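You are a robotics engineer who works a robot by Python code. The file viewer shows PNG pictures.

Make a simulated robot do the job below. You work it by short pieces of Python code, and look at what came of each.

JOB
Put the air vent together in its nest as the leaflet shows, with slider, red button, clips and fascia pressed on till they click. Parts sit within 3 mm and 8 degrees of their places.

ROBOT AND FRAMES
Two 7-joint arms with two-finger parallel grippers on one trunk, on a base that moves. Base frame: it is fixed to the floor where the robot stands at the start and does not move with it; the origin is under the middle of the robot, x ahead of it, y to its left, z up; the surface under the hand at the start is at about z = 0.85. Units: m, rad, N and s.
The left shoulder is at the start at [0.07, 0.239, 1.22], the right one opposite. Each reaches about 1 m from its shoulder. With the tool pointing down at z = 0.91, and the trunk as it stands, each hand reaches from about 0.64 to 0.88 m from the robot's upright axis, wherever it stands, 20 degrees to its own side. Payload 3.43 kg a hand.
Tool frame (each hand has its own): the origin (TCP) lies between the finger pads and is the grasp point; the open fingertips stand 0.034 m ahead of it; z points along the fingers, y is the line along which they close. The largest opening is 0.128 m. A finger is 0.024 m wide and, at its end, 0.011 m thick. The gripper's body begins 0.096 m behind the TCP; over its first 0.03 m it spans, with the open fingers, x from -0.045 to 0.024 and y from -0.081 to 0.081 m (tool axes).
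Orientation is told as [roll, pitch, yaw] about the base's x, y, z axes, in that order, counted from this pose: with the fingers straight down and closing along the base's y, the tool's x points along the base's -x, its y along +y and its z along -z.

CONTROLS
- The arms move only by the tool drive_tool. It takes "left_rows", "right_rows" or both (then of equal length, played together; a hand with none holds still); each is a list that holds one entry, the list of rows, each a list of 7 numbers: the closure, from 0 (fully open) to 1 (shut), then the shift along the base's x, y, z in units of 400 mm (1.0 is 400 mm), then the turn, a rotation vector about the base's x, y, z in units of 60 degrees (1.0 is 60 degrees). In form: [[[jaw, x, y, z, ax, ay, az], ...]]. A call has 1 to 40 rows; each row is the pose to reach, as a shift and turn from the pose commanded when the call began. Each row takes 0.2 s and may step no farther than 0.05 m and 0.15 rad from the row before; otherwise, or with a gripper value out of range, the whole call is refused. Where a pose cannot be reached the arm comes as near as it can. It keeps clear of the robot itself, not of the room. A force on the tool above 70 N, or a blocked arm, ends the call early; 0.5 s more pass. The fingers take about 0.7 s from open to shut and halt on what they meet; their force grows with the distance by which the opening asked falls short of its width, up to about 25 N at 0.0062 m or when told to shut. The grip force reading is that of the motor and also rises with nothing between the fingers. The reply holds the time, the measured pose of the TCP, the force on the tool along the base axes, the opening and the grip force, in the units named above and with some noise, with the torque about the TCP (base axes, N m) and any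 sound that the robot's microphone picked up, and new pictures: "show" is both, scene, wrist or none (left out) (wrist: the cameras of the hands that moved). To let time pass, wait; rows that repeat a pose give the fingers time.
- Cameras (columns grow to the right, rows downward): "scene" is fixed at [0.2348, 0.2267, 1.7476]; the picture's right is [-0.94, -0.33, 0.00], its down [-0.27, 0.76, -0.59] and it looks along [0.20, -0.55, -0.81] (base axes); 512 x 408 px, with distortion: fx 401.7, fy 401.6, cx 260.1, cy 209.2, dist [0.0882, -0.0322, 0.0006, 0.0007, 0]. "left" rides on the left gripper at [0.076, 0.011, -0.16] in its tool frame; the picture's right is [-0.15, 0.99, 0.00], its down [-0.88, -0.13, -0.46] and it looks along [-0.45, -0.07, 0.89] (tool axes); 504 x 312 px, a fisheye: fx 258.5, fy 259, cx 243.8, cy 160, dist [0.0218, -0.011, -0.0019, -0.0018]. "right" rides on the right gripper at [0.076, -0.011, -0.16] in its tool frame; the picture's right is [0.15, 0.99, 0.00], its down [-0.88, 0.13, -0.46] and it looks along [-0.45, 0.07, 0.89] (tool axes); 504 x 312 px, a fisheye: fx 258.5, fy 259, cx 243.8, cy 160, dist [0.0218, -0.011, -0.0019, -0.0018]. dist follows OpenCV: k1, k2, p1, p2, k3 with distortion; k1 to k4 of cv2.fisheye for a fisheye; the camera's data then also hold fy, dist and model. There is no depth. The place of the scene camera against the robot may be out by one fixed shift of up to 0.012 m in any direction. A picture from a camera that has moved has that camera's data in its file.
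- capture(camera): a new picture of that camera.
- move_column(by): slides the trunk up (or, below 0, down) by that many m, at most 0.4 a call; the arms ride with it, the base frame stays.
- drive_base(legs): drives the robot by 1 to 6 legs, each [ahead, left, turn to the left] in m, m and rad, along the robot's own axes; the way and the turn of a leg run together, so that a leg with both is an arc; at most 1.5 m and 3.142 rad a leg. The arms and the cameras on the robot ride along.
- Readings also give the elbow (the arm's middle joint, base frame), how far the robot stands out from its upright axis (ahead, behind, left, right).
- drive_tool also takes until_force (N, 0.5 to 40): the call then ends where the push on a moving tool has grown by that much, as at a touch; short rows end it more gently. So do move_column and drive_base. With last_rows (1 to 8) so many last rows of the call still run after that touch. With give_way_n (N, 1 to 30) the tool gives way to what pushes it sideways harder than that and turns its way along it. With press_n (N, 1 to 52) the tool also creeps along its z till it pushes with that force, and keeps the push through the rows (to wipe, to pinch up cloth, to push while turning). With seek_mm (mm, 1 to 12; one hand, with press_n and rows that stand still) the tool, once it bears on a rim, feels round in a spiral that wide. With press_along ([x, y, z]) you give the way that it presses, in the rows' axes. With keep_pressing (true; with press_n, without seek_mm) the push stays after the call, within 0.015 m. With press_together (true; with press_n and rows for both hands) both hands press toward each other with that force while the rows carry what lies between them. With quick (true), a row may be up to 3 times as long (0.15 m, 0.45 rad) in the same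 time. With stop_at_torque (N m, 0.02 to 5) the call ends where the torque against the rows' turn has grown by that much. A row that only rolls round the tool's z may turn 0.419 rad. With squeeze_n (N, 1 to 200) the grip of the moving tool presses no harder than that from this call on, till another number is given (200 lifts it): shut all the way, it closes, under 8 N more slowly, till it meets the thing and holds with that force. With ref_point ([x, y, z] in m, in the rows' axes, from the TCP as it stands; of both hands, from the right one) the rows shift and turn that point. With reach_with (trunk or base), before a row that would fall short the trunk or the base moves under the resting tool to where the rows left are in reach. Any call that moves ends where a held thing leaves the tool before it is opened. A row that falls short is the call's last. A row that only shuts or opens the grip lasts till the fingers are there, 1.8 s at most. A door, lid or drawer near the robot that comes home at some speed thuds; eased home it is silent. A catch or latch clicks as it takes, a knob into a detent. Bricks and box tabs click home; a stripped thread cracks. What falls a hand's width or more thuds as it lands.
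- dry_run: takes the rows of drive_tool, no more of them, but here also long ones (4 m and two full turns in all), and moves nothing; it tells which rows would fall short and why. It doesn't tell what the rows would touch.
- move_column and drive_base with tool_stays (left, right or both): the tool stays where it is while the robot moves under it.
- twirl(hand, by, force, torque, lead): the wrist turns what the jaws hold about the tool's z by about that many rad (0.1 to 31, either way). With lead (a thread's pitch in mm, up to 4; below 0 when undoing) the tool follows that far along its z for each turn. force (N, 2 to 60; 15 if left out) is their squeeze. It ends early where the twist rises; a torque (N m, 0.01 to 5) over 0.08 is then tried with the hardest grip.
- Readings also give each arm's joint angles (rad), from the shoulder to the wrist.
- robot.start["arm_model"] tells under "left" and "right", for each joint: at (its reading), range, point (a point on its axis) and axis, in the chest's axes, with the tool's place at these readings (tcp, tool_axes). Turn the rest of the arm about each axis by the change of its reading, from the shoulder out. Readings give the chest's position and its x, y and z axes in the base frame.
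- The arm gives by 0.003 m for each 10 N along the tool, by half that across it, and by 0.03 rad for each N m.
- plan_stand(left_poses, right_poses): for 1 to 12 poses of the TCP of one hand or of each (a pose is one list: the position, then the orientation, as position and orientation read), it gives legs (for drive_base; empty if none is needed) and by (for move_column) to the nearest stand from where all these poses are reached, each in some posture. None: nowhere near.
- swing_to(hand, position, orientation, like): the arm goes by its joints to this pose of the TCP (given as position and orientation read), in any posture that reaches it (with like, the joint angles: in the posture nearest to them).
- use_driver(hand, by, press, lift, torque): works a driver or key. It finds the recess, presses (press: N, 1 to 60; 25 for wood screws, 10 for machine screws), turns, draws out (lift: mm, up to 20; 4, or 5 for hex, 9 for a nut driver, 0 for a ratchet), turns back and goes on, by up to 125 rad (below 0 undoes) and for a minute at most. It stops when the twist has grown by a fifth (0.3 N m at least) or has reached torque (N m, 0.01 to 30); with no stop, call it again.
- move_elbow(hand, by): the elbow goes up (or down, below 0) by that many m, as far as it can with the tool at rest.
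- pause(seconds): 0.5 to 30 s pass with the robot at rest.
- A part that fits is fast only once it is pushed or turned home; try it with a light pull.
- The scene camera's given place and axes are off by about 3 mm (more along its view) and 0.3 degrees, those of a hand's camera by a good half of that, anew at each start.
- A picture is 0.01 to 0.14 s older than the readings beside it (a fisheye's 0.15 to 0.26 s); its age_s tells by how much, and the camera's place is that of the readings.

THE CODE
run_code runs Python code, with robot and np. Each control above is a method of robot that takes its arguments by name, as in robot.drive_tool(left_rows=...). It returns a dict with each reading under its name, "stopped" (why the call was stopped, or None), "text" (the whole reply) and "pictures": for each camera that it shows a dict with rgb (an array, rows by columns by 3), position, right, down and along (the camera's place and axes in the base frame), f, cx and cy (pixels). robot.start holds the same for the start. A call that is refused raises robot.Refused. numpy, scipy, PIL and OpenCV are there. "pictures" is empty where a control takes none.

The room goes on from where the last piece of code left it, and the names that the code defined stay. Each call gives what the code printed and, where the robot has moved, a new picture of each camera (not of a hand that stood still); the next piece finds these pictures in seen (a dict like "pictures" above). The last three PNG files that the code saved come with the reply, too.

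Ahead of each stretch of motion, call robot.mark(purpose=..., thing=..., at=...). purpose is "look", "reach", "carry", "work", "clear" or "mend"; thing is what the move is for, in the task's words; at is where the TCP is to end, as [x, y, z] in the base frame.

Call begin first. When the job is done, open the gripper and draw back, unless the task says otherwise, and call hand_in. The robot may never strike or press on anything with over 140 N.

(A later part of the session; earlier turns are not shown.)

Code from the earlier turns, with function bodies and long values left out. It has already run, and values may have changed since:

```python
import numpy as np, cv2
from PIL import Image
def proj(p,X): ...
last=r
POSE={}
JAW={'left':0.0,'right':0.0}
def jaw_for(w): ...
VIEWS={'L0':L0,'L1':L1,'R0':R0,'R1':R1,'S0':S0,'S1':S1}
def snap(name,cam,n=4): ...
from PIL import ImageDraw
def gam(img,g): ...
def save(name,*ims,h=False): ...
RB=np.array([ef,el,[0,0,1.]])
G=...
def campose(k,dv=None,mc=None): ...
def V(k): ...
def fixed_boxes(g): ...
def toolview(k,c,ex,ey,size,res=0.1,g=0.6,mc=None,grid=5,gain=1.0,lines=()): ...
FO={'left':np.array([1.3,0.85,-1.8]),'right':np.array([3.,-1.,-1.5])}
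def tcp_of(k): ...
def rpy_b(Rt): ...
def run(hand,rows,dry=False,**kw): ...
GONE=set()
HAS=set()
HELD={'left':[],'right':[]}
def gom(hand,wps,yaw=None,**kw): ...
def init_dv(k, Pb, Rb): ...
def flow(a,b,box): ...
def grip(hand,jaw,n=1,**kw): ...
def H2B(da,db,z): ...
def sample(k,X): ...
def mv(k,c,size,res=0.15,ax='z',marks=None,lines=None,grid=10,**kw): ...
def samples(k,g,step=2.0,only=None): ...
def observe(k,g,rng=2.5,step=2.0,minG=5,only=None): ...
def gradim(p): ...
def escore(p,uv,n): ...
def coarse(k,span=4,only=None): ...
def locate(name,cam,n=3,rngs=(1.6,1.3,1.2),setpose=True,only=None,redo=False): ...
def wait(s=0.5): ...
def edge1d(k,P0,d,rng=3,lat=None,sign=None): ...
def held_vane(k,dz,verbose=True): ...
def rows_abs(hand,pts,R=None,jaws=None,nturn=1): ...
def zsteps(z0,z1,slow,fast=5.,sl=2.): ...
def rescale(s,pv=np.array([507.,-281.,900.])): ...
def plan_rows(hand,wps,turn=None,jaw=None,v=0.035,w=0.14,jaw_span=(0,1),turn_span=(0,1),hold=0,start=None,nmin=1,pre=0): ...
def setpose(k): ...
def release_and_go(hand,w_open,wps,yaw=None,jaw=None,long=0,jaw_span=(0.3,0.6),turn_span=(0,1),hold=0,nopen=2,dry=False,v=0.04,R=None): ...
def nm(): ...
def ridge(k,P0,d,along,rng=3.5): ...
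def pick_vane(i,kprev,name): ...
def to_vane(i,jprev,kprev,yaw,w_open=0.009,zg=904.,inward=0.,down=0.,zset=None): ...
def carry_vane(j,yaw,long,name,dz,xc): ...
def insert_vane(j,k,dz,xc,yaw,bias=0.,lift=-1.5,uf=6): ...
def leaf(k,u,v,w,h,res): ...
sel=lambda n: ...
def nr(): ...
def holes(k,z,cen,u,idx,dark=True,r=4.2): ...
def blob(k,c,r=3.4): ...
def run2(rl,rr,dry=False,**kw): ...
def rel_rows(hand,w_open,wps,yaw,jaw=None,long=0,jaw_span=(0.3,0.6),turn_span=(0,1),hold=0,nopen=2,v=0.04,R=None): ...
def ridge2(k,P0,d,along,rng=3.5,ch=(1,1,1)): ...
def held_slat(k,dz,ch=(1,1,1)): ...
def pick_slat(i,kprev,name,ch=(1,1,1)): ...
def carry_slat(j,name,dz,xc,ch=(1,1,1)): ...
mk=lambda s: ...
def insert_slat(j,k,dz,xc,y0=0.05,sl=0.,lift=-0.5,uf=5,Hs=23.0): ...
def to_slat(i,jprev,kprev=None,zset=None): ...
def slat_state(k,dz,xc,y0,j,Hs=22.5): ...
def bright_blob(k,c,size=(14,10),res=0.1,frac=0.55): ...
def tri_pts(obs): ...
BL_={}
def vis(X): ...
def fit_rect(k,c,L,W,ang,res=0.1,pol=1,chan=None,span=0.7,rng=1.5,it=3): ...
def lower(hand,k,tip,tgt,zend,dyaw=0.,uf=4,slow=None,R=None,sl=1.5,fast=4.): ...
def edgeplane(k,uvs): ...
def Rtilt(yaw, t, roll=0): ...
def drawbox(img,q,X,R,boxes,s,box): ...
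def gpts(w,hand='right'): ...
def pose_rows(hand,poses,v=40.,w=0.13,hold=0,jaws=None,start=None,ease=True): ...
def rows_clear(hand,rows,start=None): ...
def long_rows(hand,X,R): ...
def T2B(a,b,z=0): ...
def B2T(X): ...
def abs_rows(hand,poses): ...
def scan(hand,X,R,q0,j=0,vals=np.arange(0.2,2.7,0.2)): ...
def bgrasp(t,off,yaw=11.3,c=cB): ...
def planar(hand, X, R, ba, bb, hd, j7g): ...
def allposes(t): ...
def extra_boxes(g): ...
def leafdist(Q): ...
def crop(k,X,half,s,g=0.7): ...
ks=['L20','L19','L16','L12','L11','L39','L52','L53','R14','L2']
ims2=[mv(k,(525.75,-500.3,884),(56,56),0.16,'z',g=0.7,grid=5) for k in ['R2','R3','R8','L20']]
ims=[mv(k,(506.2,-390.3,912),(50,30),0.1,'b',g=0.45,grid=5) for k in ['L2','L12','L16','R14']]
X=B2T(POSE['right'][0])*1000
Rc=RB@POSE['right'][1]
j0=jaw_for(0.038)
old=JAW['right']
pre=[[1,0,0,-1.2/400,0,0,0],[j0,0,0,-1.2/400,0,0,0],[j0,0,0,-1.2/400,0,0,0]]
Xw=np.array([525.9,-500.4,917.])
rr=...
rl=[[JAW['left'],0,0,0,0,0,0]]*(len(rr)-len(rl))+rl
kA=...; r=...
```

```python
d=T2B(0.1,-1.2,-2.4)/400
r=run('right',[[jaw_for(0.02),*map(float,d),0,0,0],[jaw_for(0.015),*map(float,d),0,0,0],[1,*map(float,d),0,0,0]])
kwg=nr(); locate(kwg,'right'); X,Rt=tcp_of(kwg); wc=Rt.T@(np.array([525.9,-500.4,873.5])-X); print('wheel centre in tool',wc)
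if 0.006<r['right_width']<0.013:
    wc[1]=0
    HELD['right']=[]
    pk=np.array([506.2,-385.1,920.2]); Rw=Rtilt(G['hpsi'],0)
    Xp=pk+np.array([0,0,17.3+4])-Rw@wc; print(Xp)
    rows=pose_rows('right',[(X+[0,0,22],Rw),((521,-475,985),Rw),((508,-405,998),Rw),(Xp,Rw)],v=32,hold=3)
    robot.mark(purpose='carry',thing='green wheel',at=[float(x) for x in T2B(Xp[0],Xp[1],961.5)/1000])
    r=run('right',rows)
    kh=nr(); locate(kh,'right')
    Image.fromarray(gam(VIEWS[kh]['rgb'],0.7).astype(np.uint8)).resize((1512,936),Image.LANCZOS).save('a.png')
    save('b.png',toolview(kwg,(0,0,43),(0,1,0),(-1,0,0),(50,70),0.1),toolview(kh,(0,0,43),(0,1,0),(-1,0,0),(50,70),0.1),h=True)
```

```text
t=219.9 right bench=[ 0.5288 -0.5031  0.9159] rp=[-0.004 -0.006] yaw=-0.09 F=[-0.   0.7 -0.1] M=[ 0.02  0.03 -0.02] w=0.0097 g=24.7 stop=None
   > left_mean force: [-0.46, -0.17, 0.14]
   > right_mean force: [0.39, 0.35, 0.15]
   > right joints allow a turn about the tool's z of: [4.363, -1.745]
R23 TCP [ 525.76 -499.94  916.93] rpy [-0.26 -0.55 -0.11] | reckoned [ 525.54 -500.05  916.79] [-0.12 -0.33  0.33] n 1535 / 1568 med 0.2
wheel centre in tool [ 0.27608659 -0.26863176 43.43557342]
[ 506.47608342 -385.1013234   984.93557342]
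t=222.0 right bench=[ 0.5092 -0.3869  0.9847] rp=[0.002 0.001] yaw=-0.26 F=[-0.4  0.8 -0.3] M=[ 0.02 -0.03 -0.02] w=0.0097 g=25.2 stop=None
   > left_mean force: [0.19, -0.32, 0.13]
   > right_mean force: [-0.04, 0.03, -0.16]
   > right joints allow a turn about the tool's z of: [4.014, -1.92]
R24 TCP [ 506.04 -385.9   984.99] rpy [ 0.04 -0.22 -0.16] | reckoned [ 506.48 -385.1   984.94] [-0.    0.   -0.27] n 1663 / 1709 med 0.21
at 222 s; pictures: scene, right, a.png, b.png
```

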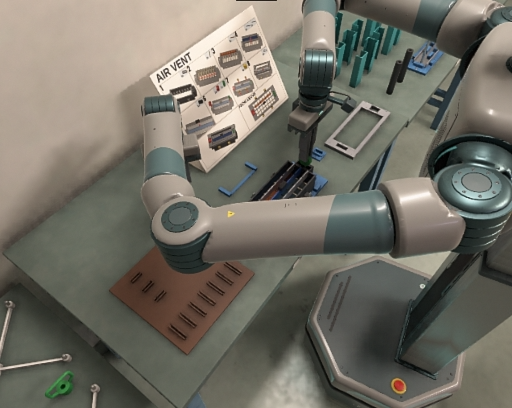

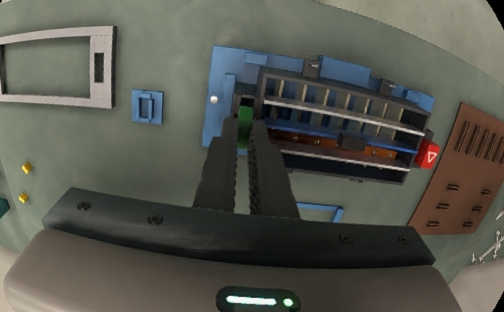

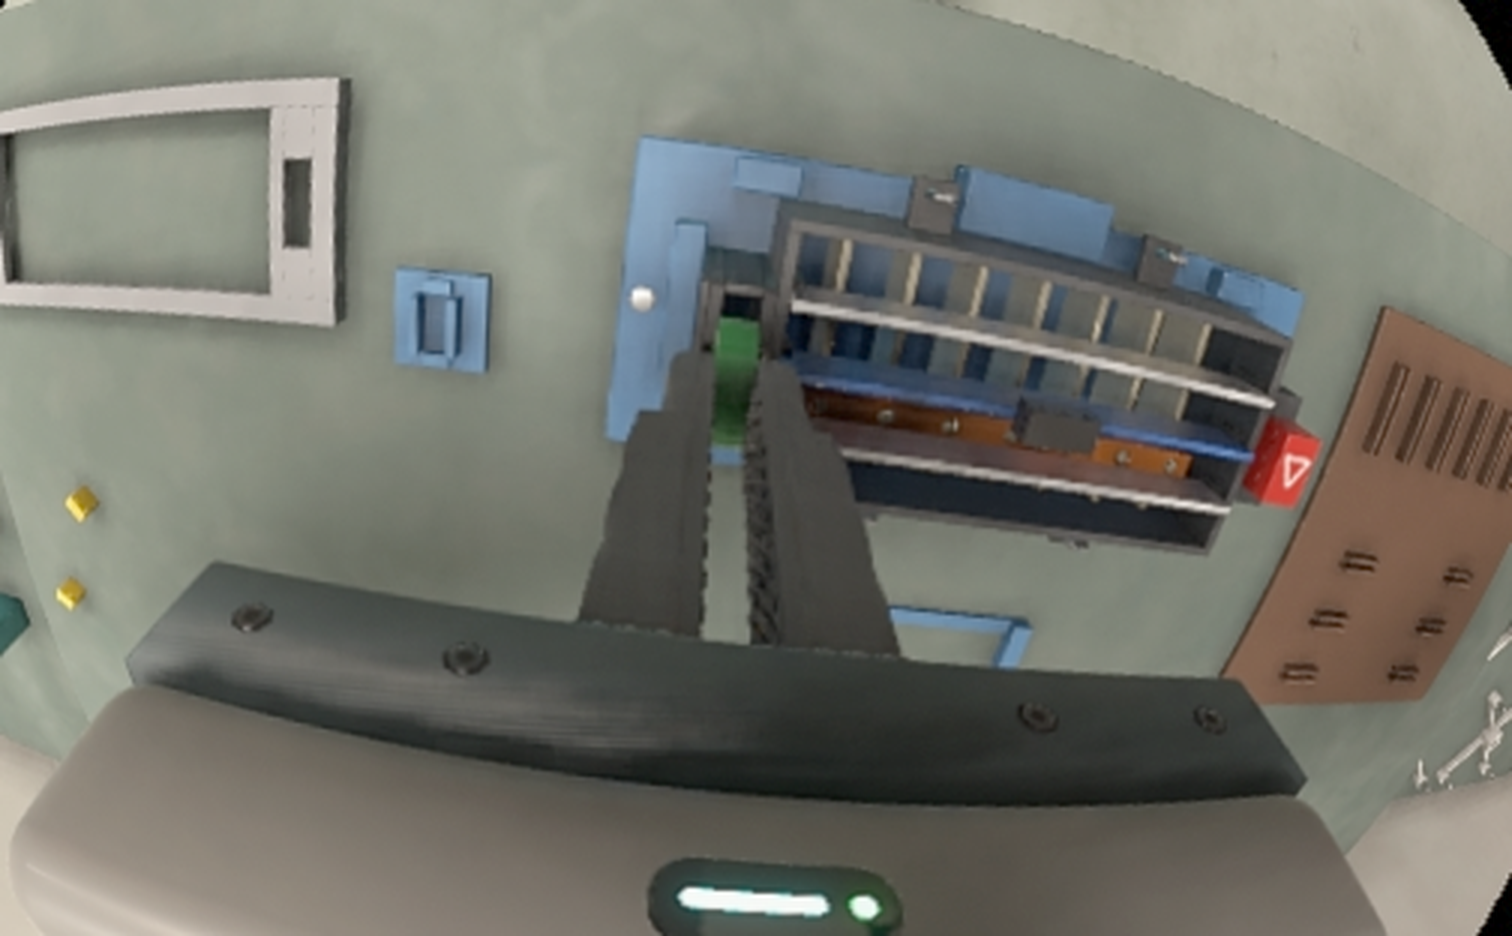

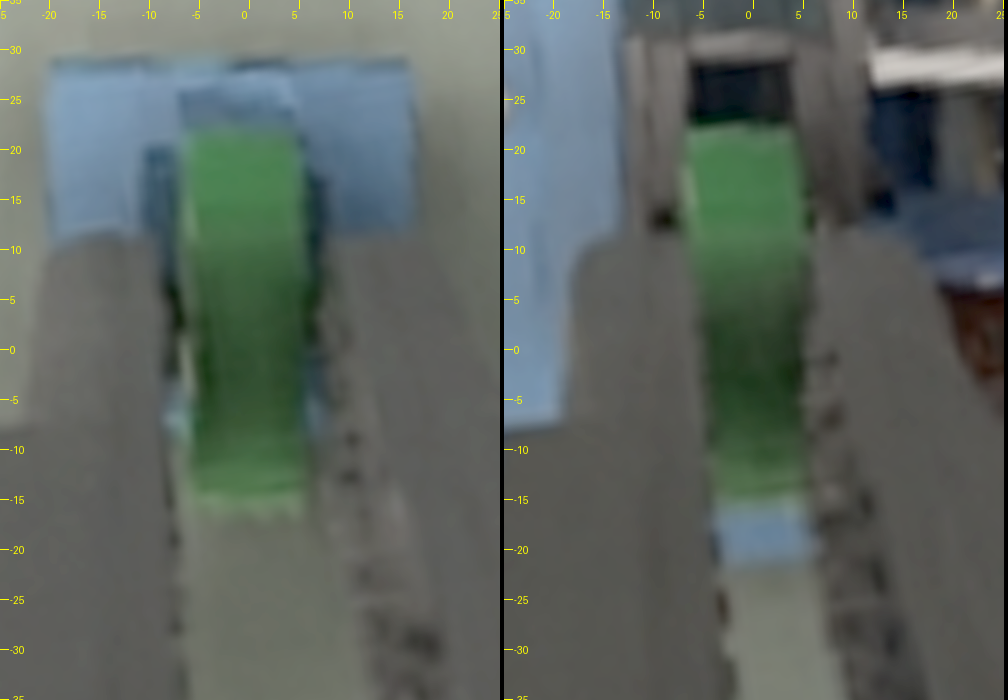

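```python
X,Rt=tcp_of(kh); wc=np.array([0.15,0,43.4]); c=X+Rt@wc; print(c)
a=mv(kh,(500,-385,920),(40,60),0.08,'z',g=0.55,grid=5,marks=[(486,-385.1+s*5.6,920.2) for s in(1,-1)]+[(506.2,-385.1,920.2)])
b=mv(kh,(495,-385,c[2]-5),(40,60),0.08,'z',g=0.55,grid=5,marks=[c+np.array([-16.5,s*5,-5]) for s in(1,-1)])
save('a.png',a,b,h=True)
```

```text
[ 506.06371902 -385.87527973  941.59203409]
at 222 s; pictures: a.png
```

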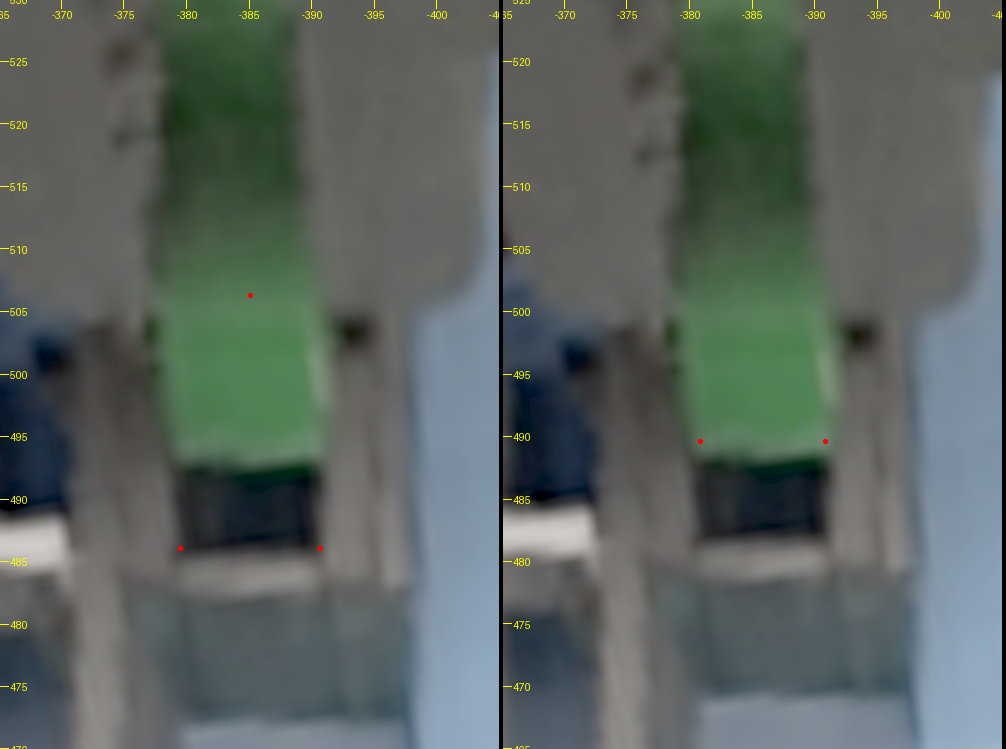

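```python
dzr=tcp_of(kh)[0][2]-B2T(np.array(last['right_position']))[2]*1000
r,xy,off=lower('right',kh,wc,(506.3,-385.15),917.7,dyaw=0,uf=3,slow=945,sl=3.)
print('centre z',B2T(np.array(r['right_position']))[2]*1000+dzr+off[2])
k=nr(); locate(k,'right'); X,Rt=tcp_of(k); print(X+Rt@wc)
save('b.png',toolview(kh,(0,0,43),(0,1,0),(-1,0,0),(50,70),0.1),toolview(k,(0,0,43),(0,1,0),(-1,0,0),(50,70),0.1),h=True)
```

```text
shift [0.24 0.73] tip now [ 506.06 -385.88  941.59]
t=224.3 right bench=[ 0.508  -0.3867  0.9605] rp=[0.002 0.   ] yaw=-0.26 F=[-0.5  0.8 -0.6] M=[-0.03  0.01  0.03] w=0.0096 g=25.0 stop=None
   > right joints allow a turn about the tool's z of: [4.014, -1.92]
centre z 917.3920340882199
R25 TCP [ 505.63 -384.48  962.33] rpy [ 0.04 -0.23 -0.15] | reckoned [ 506.28 -385.18  961.1 ] [ 0.01 -0.07 -0.19] n 1650 / 1682 med 0.23
[ 505.64806455 -384.45253828  918.93074812]
at 224 s; pictures: scene, right, b.png
```

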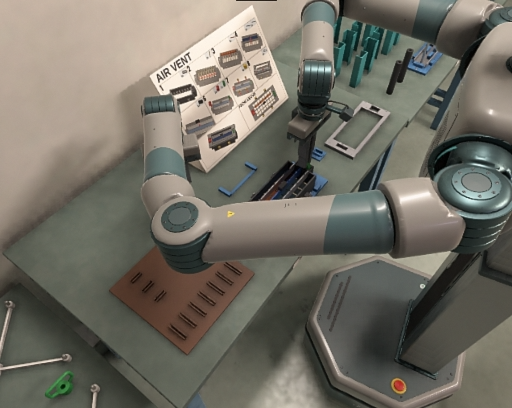

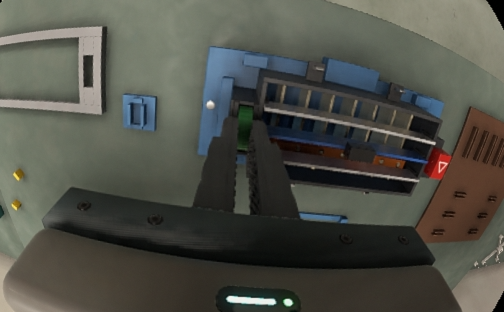

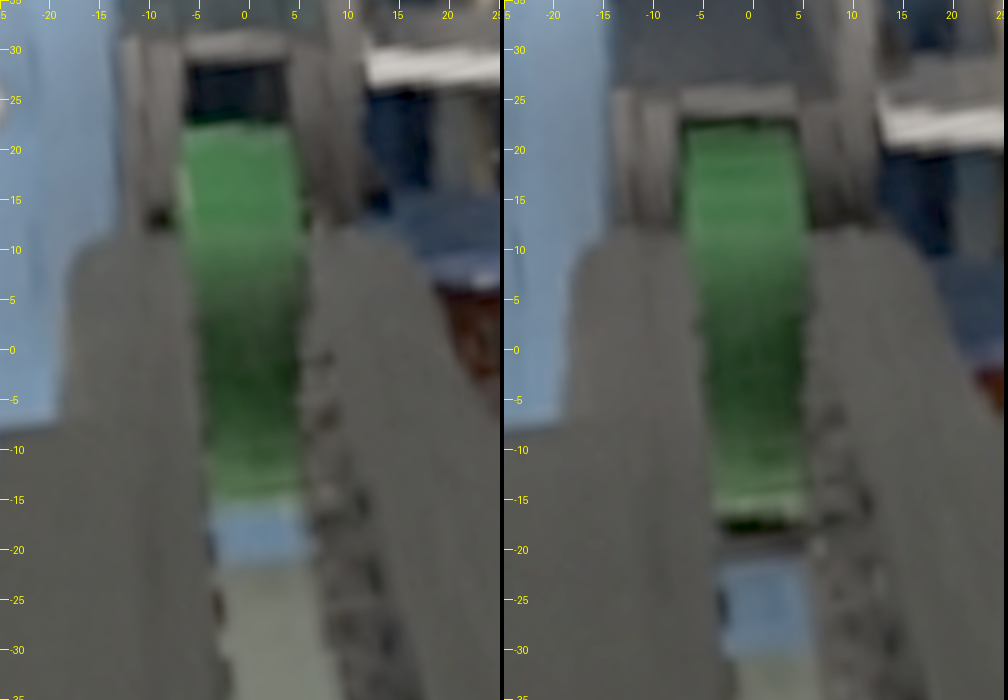

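```python
robot.mark(purpose='clear',thing='green wheel',at=[float(x) for x in T2B(506,-385,985)/1000])
r=run('right',[[jaw_for(w),0,0,0,0,0,0] for w in(0.008,0.012,0.016,0.016,0.016)])
k2=nr(); locate(k2,'right')
save('b.png',toolview(k,(0,0,43),(0,1,0),(-1,0,0),(50,70),0.1),toolview(k2,(0,0,43),(0,1,0),(-1,0,0),(50,70),0.1),h=True)
X,Rt=tcp_of(kA); print(X,rpy_b(Rt))
cA,LA,WA,aA=fit_rect(kA,(731,-132,865),14,8,52.7,chan=(1,0.5,-1.2),rng=1.5); print(cA,LA,WA,aA)
save('a.png',mv(kA,(731,-132,865),(30,30),0.05,'z',g=0.9,grid=5),mv('R18',(731,-132,865),(30,30),0.05,'z',g=0.9,grid=5),h=True)
```

```text
t=225.7 right bench=[ 0.5089 -0.3855  0.9611] rp=[0.    0.003] yaw=-0.26 F=[0.4 0.2 0.7] M=[ 0.01 -0.04  0.02] w=0.0154 g=0.1 stop=None
   > left_mean force: [0.18, 0.12, -0.04]
   > right_mean force: [0.02, -0.3, 0.04]
   > right joints allow a turn about the tool's z of: [4.014, -1.92]
R26 TCP [ 506.33 -384.41  961.59] rpy [-0.02  0.05 -0.12] | reckoned [ 505.63 -384.48  962.33] [ 0.02 -0.15 -0.15] n 1628 / 1670 med 0.25
[ 731.         -132.          924.99999999] [-1.65388843e-13 -2.92611031e-13  1.42700000e+02]
[ 732.82771183 -132.34841197  865.        ] 14.1262335024063 8.244545432747808 51.939260879869366
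at 226 s; pictures: scene, right, b.png, a.png
```

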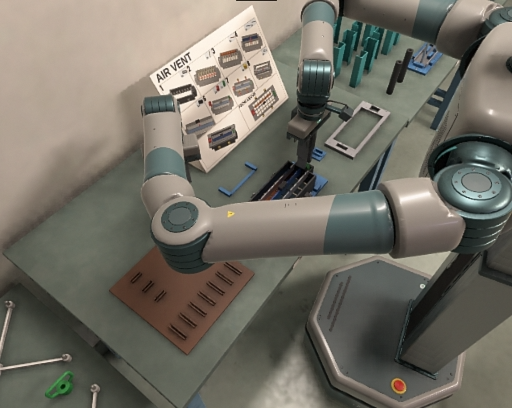

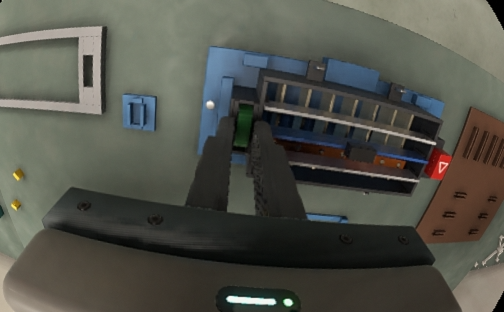

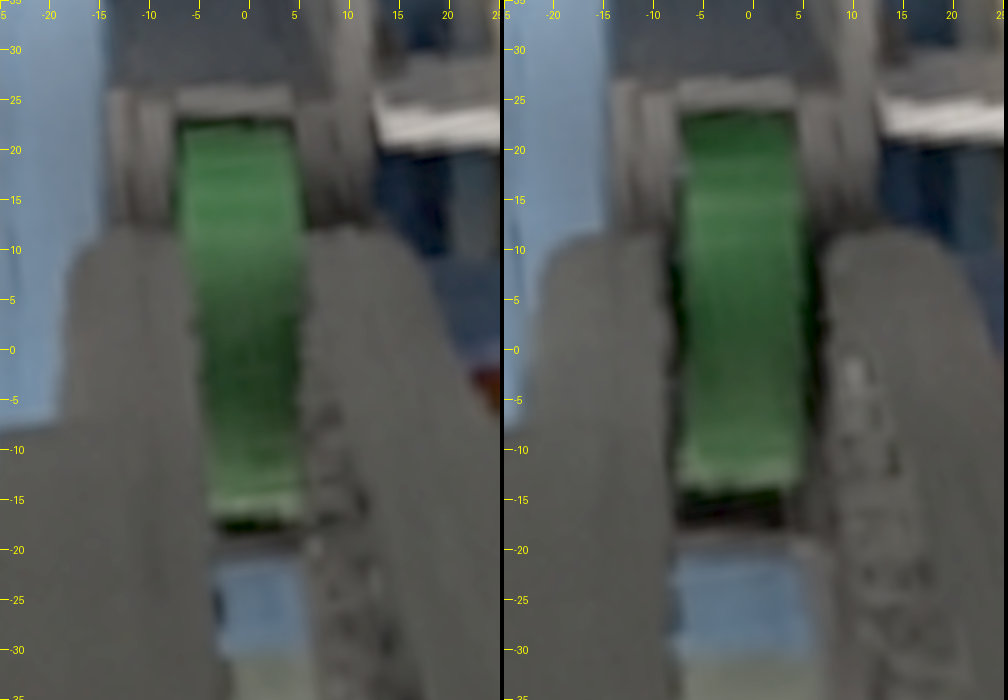

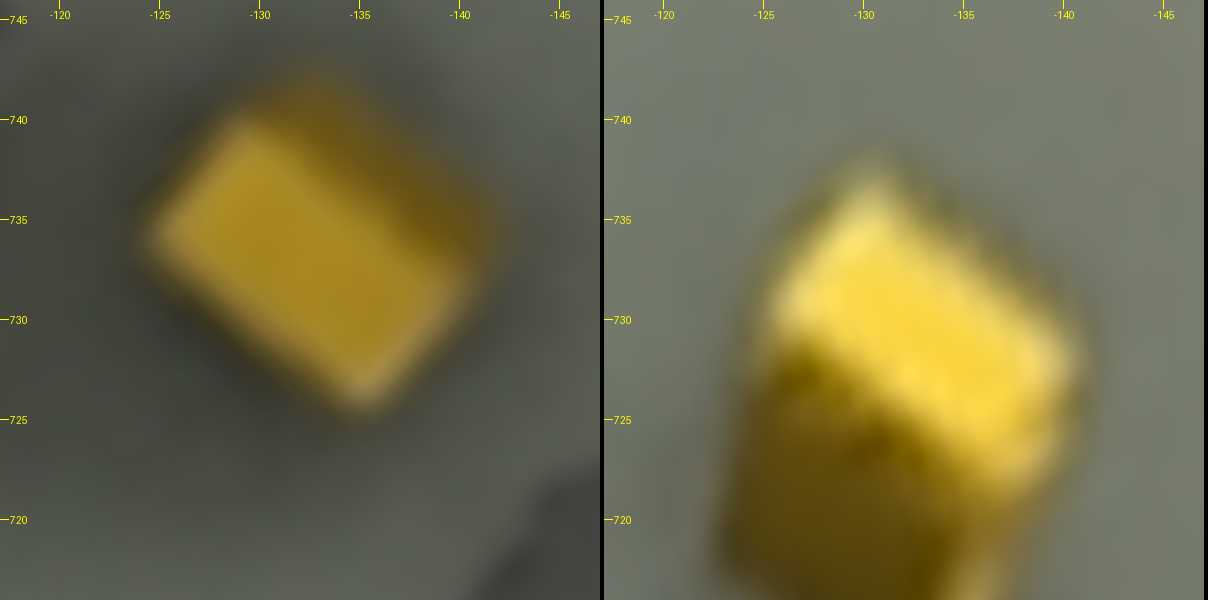

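```python
HAS.add('wheel')
ims=[mv(k,(644,-728,864),(30,30),0.1,'z',g=0.9,grid=5) for k in ['R22','R24','R26','R1']]
ims2=[mv(k,(714,-767,864),(30,30),0.1,'z',g=0.9,grid=5) for k in ['R22','R24','R26','R1']]
save('a.png',np.hstack(ims),np.hstack(ims2))
for k in ['R24','R26','R1']:
    print(k,fit_rect(k,(644,-728,864),14,8,51,chan=(1,0.5,-0.6),rng=2),fit_rect(k,(714,-767,864),14,8,58,chan=(1,0.5,-0.6),rng=2))
for k in ['R11','R18','R19','L55']: print(k,fit_rect(k,(844.5,-175,864),14,8,-62.4,chan=(1,0.5,-0.6),rng=2))
save('b.png',*[mv(k,(844.5,-175,864),(30,30),0.1,'z',g=0.9,grid=5) for k in ['R11','R18','R14','L55']],h=True)
```

```text
R24 (array([ 645.1592384 , -730.13874343,  864.        ]), np.float64(14.083342628172758), np.float64(8.642027488622189), np.float64(41.72616964627942)) (array([ 715.49633007, -768.05614715,  864.        ]), np.float64(14.010005379065603), np.float64(8.334964736655346), np.float64(55.849535563831736))
R26 (array([ 644.84017856, -729.61038996,  864.        ]), np.float64(13.606056196098756), np.float64(8.514065190908315), np.float64(46.55082441748336)) (array([ 715.15103123, -767.21311194,  864.        ]), np.float64(13.980535635074165), np.float64(8.53097695890484), np.float64(61.457665161715354))
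R1 (array([ 644.6581197 , -727.81048298,  864.        ]), np.float64(14.380152035309397), np.float64(8.75589757144592), np.float64(46.24152697285415)) (array([ 714.13912231, -765.37967182,  864.        ]), np.float64(14.291646100190587), np.float64(9.600138124001587), np.float64(52.14838679937298))
R11 (array([ 847.02594559, -173.75187178,  864.        ]), np.float64(13.916962691797817), np.float64(8.655301890560567), np.float64(-64.06326240962689))
R18 (array([ 843.59063915, -176.08842966,  864.        ]), np.float64(13.5423835118062), np.float64(8.124973882487076), np.float64(-65.41411952119446))
R19 (array([ 843.62922894, -176.00722026,  864.        ]), np.float64(13.667920529786054), np.float64(8.409097316717286), np.float64(-66.08443542586646))
code84:12: RuntimeWarning: invalid value encountered in scalar divide
  w=np.clip(g-0.6*g[i],0,None); return (w*x).sum()/w.sum()
Traceback (most recent call last):
  File "code120", line 7, in <module>
    for k in ['R11','R18','R19','L55']: print(k,fit_rect(k,(844.5,-175,864),14,8,-62.4,chan=(1,0.5,-0.6),rng=2))
                                                ~~~~~~~~^^^^^^^^^^^^^^^^^^^^^^^^^^^^^^^^^^^^^^^^^^^^^^^^^^^^^^^
  File "code84", line 6, in fit_rect
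    im=planeimg(q,T2B(*c)/1000,T2B(*e),T2B(*n),(L+8)/1000,(W+8)/1000,res/1000).astype(float)
       ~~~~~~~~^^^^^^^^^^^^^^^^^^^^^^^^^^^^^^^^^^^^^^^^^^^^^^^^^^^^^^^^^^^^^^^
  File "code3", line 43, in planeimg
    u=(np.arange(int(w/res))+0.5)*res-w/2; v=(np.arange(int(h/res))+0.5)*res-h/2
                 ~~~^^^^^^^
ValueError: cannot convert float NaN to integer
at 226 s; pictures: a.png
```

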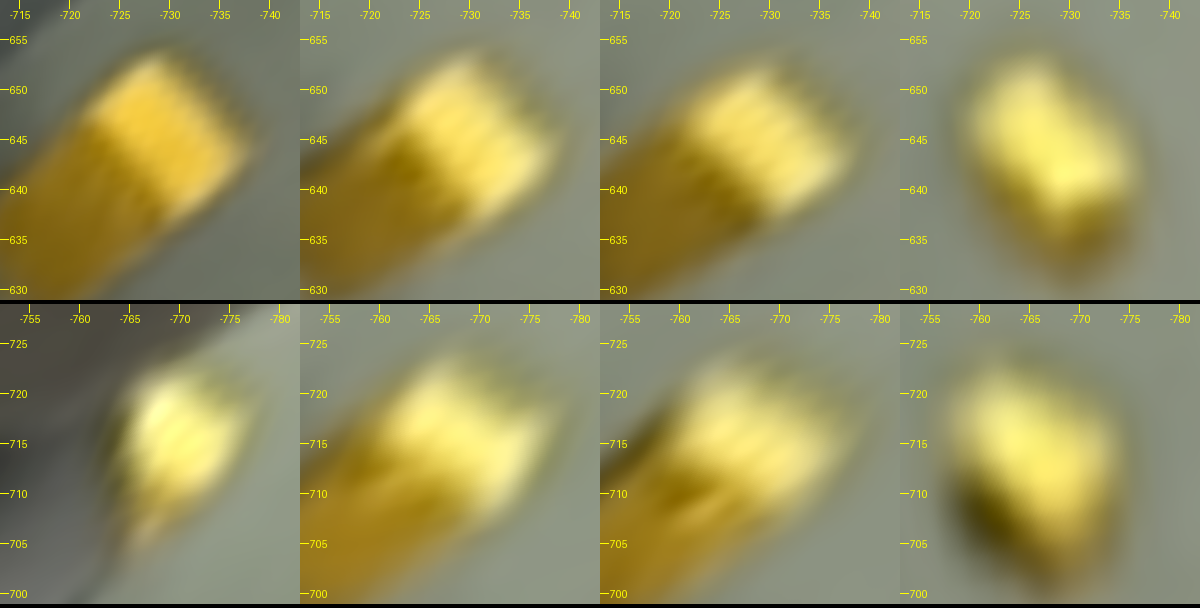

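```python
def xhat(yaw): return -np.array([np.cos(np.radians(yaw)),np.sin(np.radians(yaw)),0])
def pad(rows,n,hand): return [[JAW[hand],0,0,0,0,0,0]]*max(0,n-len(rows))+rows
def shot(hand,n=4):
    k=nm() if hand=='left' else nr(); p=snap(k,hand,n); p['dr']=POSE[hand]; p['gone']=tuple(GONE); p['has']=tuple(HAS); p['held']=list(HELD[hand])
    init_dv(k,B2T(p['dr'][0])*1000,RB@p['dr'][1]); return k
yA=141.9; XA=np.array([732.6,-132.2,888.5])+3*xhat(yA)
rl=pose_rows('left',[(XA+[0,0,14],Rtilt(yA,0)),(XA,Rtilt(yA,0))],v=14,jaws=[jaw_for(0.026),jaw_for(0.024)],hold=2)
X=B2T(POSE['right'][0])*1000; XC=np.array([644.8,-729.3,920])+3*xhat(-47)
rr=pose_rows('right',[(X+[0,0,18],Rtilt(0,0)),((560,-520,985),Rtilt(-18,0)),((635,-700,950),Rtilt(-43,0)),(XC,Rtilt(-47,0))],v=40,jaws=[JAW['right'],jaw_for(0.022),jaw_for(0.028),jaw_for(0.028)],hold=3)
rl=pad(rl,len(rr),'left')
r=run2(rl,rr,dry=True)
if 'short' not in r['text']:
    robot.mark(purpose='reach',thing='clips',at=[float(x) for x in T2B(*XA)/1000])
    r=run2(rl,rr)
    kA2=shot('left'); kC=nr(); locate(kC,'right')
    print(fit_rect(kA2,(732.6,-132.2,864),14,8,52,chan=(1,0.5,-0.6),rng=1.5)); print(fit_rect(kC,(644.8,-729.3,864),14,8,43,chan=(1,0.5,-0.6),rng=1.5))
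    save('a.png',toolview(kA2,(0,0,22.7),(0,1,0),(-1,0,0),(40,40),0.07,g=0.7),toolview(kC,(0,0,56),(0,1,0),(-1,0,0),(40,40),0.07,g=0.8),h=True)
```

```text
15 rows; every row is in reach
t=230.0 left bench=[ 0.7365 -0.1354  0.8899] rp=[ 0.001 -0.002] yaw=141.83 F=[-0.6  0.9  0. ] M=[ 0.02 -0.03  0.01] w=0.024 g=0.1 stop=None
   > left_mean force: [0.13, 0.07, -0.3]
   > right_mean force: [0.11, 0.03, 0.23]
   > left joints allow a turn about the tool's z of: [2.967, -2.967]
   > right joints allow a turn about the tool's z of: [4.189, -1.745]
t=230.0 right bench=[ 0.6451 -0.7303  0.9195] rp=[-0.002 -0.002] yaw=-46.56 F=[0.2 0.2 0.1] M=[ 0.02  0.01 -0.02] w=0.0277 g=0.0 stop=None
   > left_mean force: [0.13, 0.07, -0.3]
   > right_mean force: [0.11, 0.03, 0.23]
   > left joints allow a turn about the tool's z of: [2.967, -2.967]
   > right joints allow a turn about the tool's z of: [4.189, -1.745]
R27 TCP [ 643.75 -725.93  920.85] rpy [ -0.17  -0.05 -46.71] | reckoned [ 642.75 -727.11  920.  ] [  0.   0. -47.] n 189 / 189 med 0.15
(array([ 732.73704784, -131.97406808,  864.        ]), np.float64(13.99134723190782), np.float64(7.59181506138984), np.float64(52.80884486298482))
(array([ 644.32111222, -727.43444905,  864.        ]), np.float64(14.21396694960249), np.float64(8.306137071598439), np.float64(43.666836988940446))
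at 230 s; pictures: scene, right, left, a.png
```

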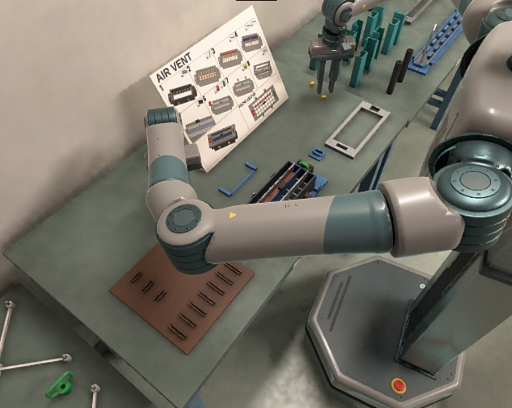

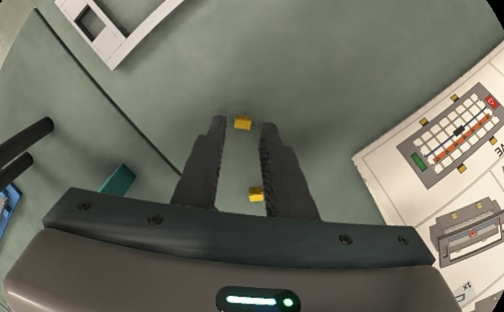

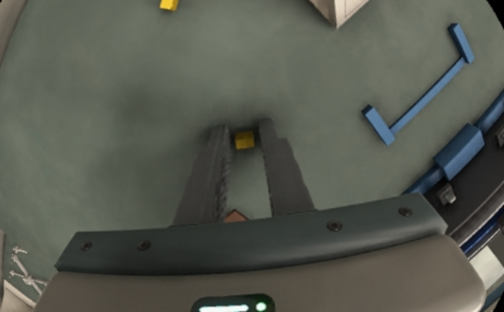

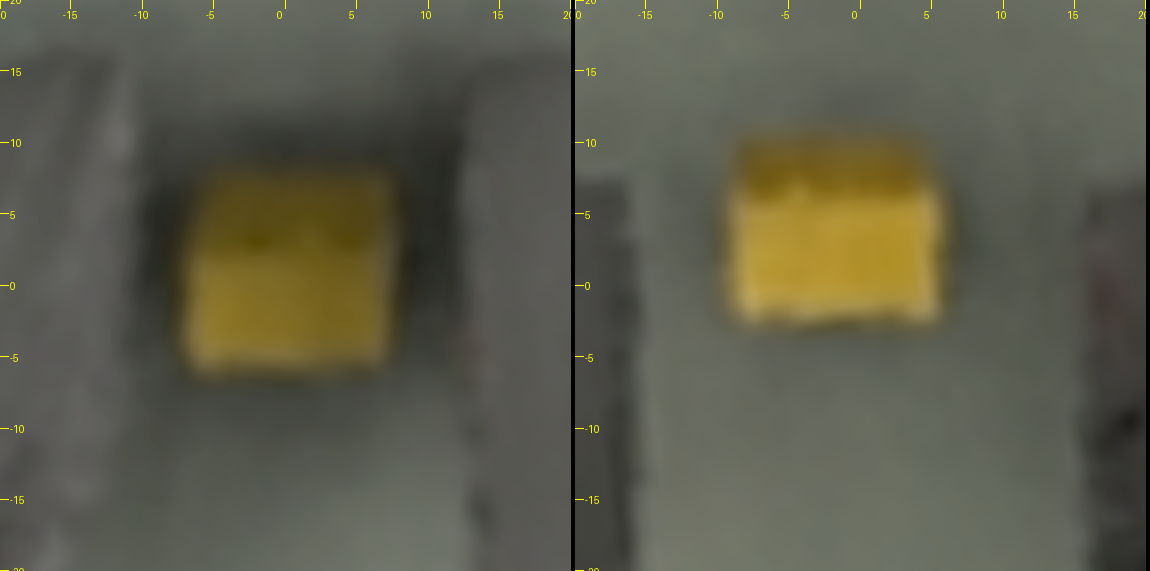

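```python
r=grip('left',1.0,1)
print(last['left_width'])
assert 0.011<last['left_width']<0.016
BLADE={(sa,sb):np.r_[BL_[(sa,sb)][:2],902.] for (sa,sb) in BL_}
cl=np.array([-3.,0,36.5]); Rl=Rtilt(180+G['hpsi'],0); Xp=BLADE[(1,1)]+[0,0,4.5]-Rl@cl; print(Xp)
X=B2T(POSE['left'][0])*1000
rl=pose_rows('left',[(X+[-2,-1,25],Rtilt(143,0)),((650,-190,965),Rtilt(163,0)),(Xp+[5,0,24],Rl),(Xp,Rl)],v=32,hold=3)
yC=-46.3; XC=np.array([644.3,-727.4,888.5])+3*xhat(yC)
rr=pose_rows('right',[(XC+[0,0,14],Rtilt(yC,0)),(XC,Rtilt(yC,0))],v=14,jaws=[jaw_for(0.026),jaw_for(0.024)],hold=3)
rr=pad(rr,len(rl),'right')
r=run2(rl,rr,dry=True)
if 'short' not in r['text']:
    robot.mark(purpose='carry',thing='clip',at=[float(x) for x in T2B(Xp[0],Xp[1],927)/1000])
    r=run2(rl,rr)
    kh=nm(); locate(kh,'left'); kC2=shot('right')
    Image.fromarray(gam(VIEWS[kh]['rgb'],0.7).astype(np.uint8)).resize((1512,936),Image.LANCZOS).save('a.png')
    save('b.png',toolview(kh,(0,0,22.7),(0,1,0),(-1,0,0),(40,40),0.07,g=0.7),toolview(kC2,(0,0,25),(0,1,0),(-1,0,0),(40,40),0.07,g=0.8),h=True)
```

```text
t=230.6 left bench=[ 0.7363 -0.1351  0.89  ] rp=[ 0.001 -0.004] yaw=141.83 F=[-0.1  0.7 -0.3] M=[-0.03  0.03 -0.02] w=0.0136 g=25.4 stop=None
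   > left_mean force: [-0.07, 0.34, -0.11]
   > right_mean force: [-0.32, -0.24, 0.04]
   > left joints allow a turn about the tool's z of: [2.967, -2.967]
0.0136
[ 569.06456368 -237.35388622  943.        ]
13 rows; every row is in reach
t=233.9 left bench=[ 0.5686 -0.2384  0.9433] rp=[-0.002  0.   ] yaw=179.88 F=[-0.  -0.9  0.2] M=[0.01 0.01 0.01] w=0.0137 g=25.0 stop=None
   > left_mean force: [0.08, -0.13, -0.08]
   > right_mean force: [0.1, -0.14, 0.03]
   > left joints allow a turn about the tool's z of: [4.189, -1.745]
   > right joints allow a turn about the tool's z of: [4.189, -1.745]
t=233.9 right bench=[ 0.6435 -0.7301  0.8854] rp=[-0.003  0.001] yaw=-46.73 F=[-0.3  0.9 -0.4] M=[0.04 0.   0.03] w=0.0236 g=0.1 stop=None
   > left_mean force: [0.08, -0.13, -0.08]
   > right_mean force: [0.1, -0.14, 0.03]
   > left joints allow a turn about the tool's z of: [4.189, -1.745]
   > right joints allow a turn about the tool's z of: [4.189, -1.745]
L57 TCP [ 567.52 -237.92  943.99] rpy [-7.0000e-02 -5.4000e-01  1.7998e+02] | reckoned [ 569.06 -237.35  943.  ] [  0.     0.   179.73] n 830 / 906 med 0.24
at 234 s; pictures: scene, right, left, a.png, b.png
```

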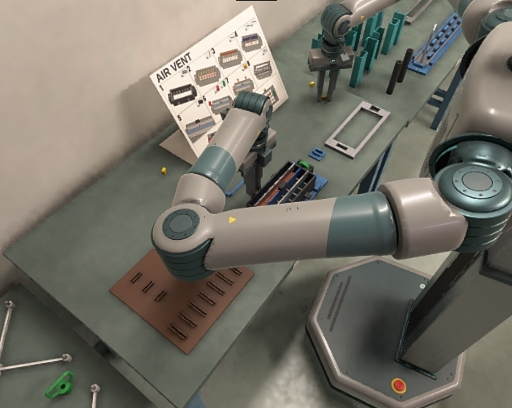

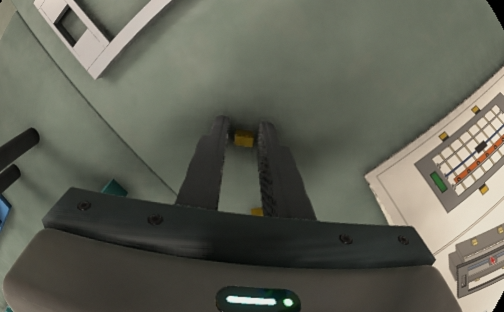

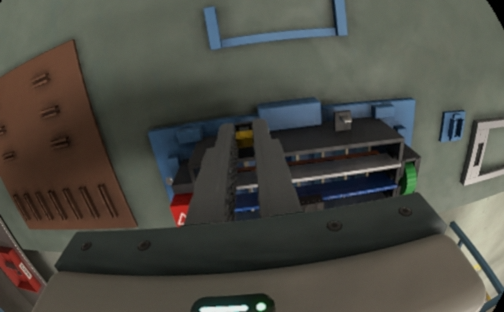

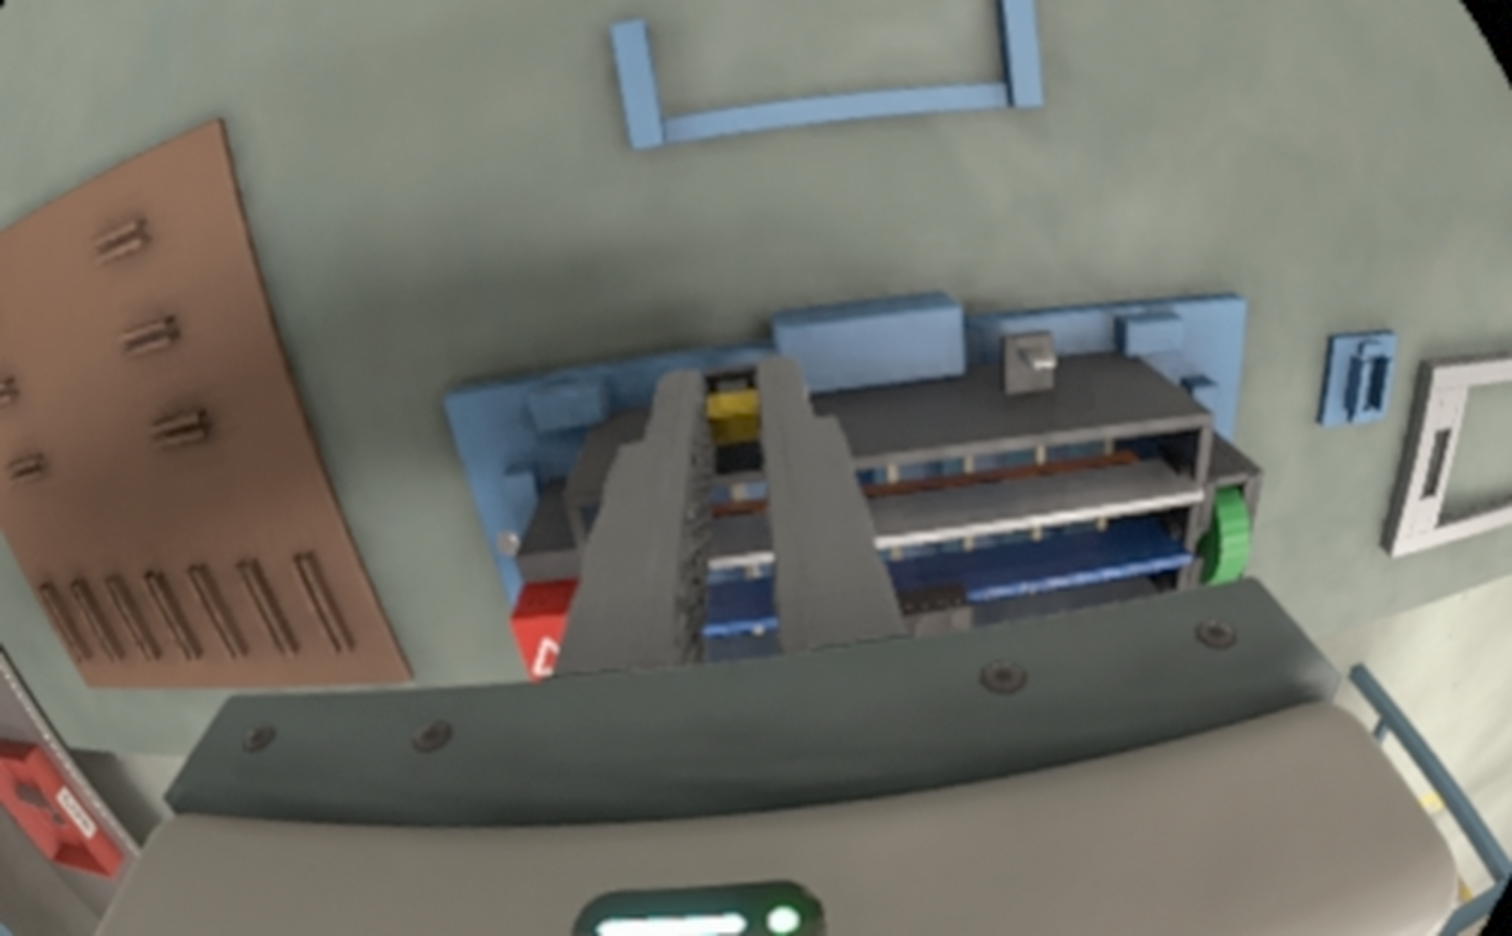

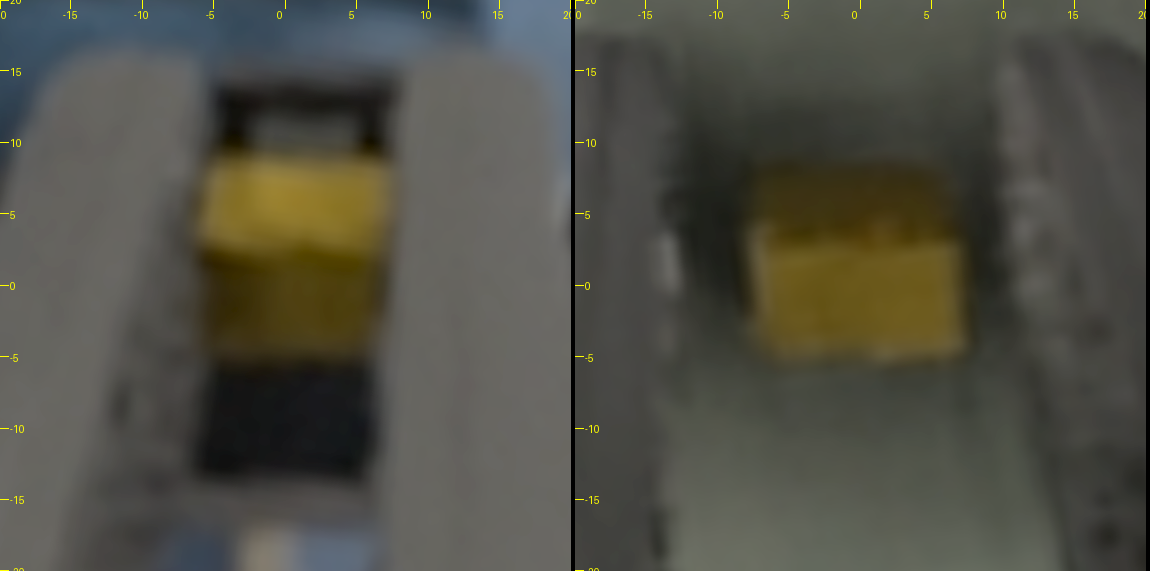

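```python
def prof_edges(k,zn,xr=(-12,16),yr=(-3,3),y0=None):
    y0=FO[VIEWS[k]['cam']][1] if y0 is None else y0
    im=toolview(k,((xr[0]+xr[1])/2,y0,zn),(1,0,0),(0,1,0),(xr[1]-xr[0],yr[1]-yr[0]),0.1,g=1.0,grid=1000).astype(float)
    im=im[22:] if im.shape[0]>40 else im
    return xr[0]+(np.arange(im.shape[1])+.5)*0.1,im.mean(0)
X,Rt=tcp_of(kh); cl=np.array([-1.7,0,36.5]); c=X+Rt@cl; print(c,BLADE[(1,1)])
a=mv(kh,(566,-237,890.6),(30,30),0.05,'z',g=0.6,grid=5,marks=[(566.06+0.9,-237.34+s*3.5,890.6) for s in(1,-1)]+[c+np.array([4,s*7,0]) for s in(1,-1)]+[c+np.array([t_*4,s*7,14]) for s in(1,-1) for t_ in(1,-1)])
b=mv(kh,(566,-327,890.6),(30,30),0.05,'z',g=0.6,grid=5,marks=[(565.38+0.9,-327.12+s*3.5,890.6) for s in(1,-1)]+[(565.38,-327.12+s*3.5,902) for s in(1,-1)])
save('a.png',a,b,h=True)
```

```text
[ 565.47271769 -237.87919133  907.50291247] [ 566.06459815 -237.33950597  902.        ]
at 234 s; pictures: a.png
```

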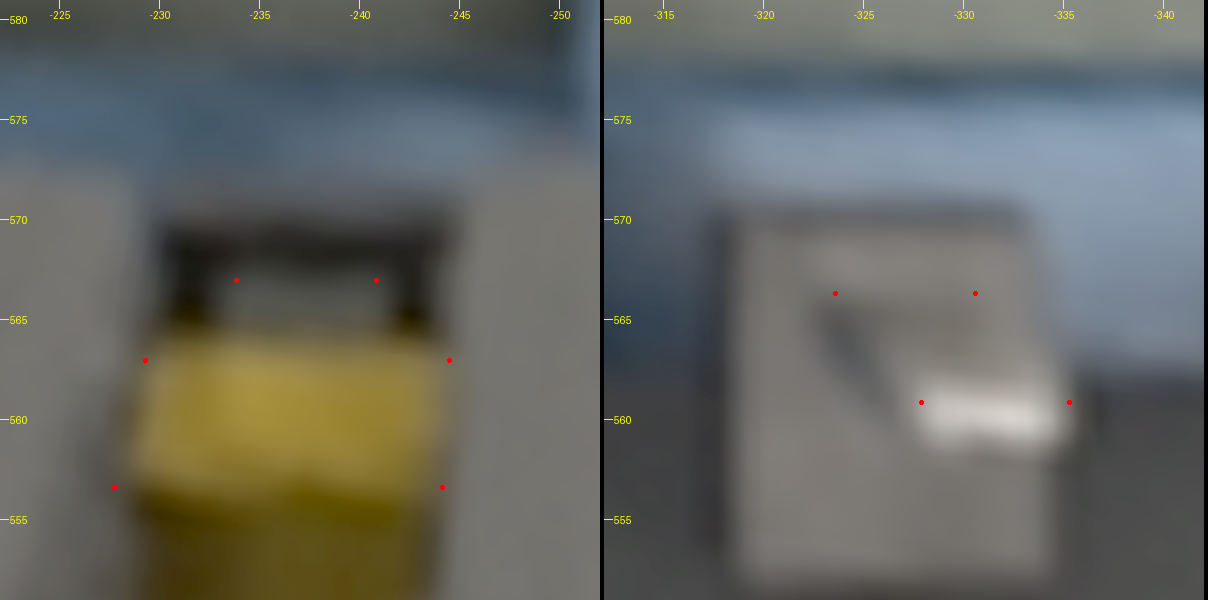

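```python
dzr=tcp_of(kh)[0][2]-B2T(np.array(last['left_position']))[2]*1000
robot.mark(purpose='work',thing='clip',at=[float(x) for x in T2B(568,-237.3,927)/1000])
r,xy,off=lower('left',kh,cl,(566.0,-237.3),888,dyaw=0,uf=5,slow=905,sl=2.)
print('bottom z',B2T(np.array(r['left_position']))[2]*1000+dzr+off[2])
```

```text
shift [0.53 0.58] tip now [ 565.47 -237.88  907.5 ]
t=236.6 left bench=[ 0.5718 -0.2384  0.9288] rp=[-0.002 -0.002] yaw=179.88 F=[-0.7 -0.6 -0.5] M=[-0.01  0.04 -0.01] w=0.0137 g=24.5 stop=stopped in row 11 (left hand): the force on the tool changed by as much as was asked; the commanded pose now lies on the row's line, as far along as the tool got
   > left joints allow a turn about the tool's z of: [4.189, -1.745]
   > heard: snap
   > stopped in row 11 (left hand): the force on the tool changed by as much as was asked; the commanded pose now lies on the row's line, as far along as the tool got
bottom z 893.0029124692186
at 237 s; pictures: scene, left
```

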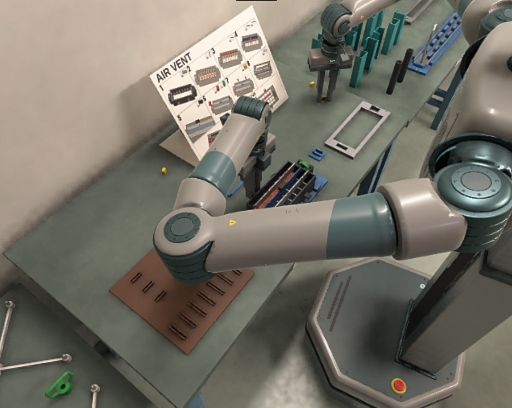

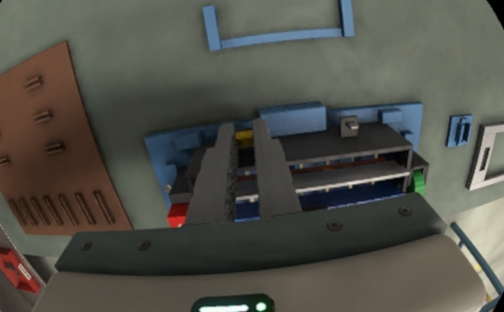

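```python
r=run('left',[[1,0,0,0,0,0,0]]*4,press_n=10)
print('bottom z',B2T(np.array(r['left_position']))[2]*1000+dzr+off[2])
k=nm(); locate(k,'left'); X,Rt=tcp_of(k); print(X+Rt@cl)
save('b.png',toolview(kh,(0,0,22.7),(0,1,0),(-1,0,0),(40,40),0.07,g=0.7),toolview(k,(0,0,22.7),(0,1,0),(-1,0,0),(40,40),0.07,g=0.7),h=True)
```

```text
t=237.5 left bench=[ 0.5717 -0.2383  0.9288] rp=[-0.002  0.004] yaw=179.76 F=[-0.6  0.2 12.1] M=[0.   0.   0.03] w=0.0137 g=25.1 stop=None
   > left_mean force: [0.36, -0.51, 8.64]
   > right_mean force: [-0.03, -0.27, 0.31]
   > left joints allow a turn about the tool's z of: [4.189, -1.745]
bottom z 893.0029124692186
L58 TCP [ 567.97 -237.23  930.46] rpy [-1.2000e-01 -1.8000e-01 -1.7998e+02] | reckoned [ 571.65 -238.35  928.8 ] [-2.0000e-02 -1.6000e-01  1.7993e+02] n 755 / 806 med 0.21
[ 566.16015609 -237.15364578  893.96218034]
at 238 s; pictures: scene, b.png
```

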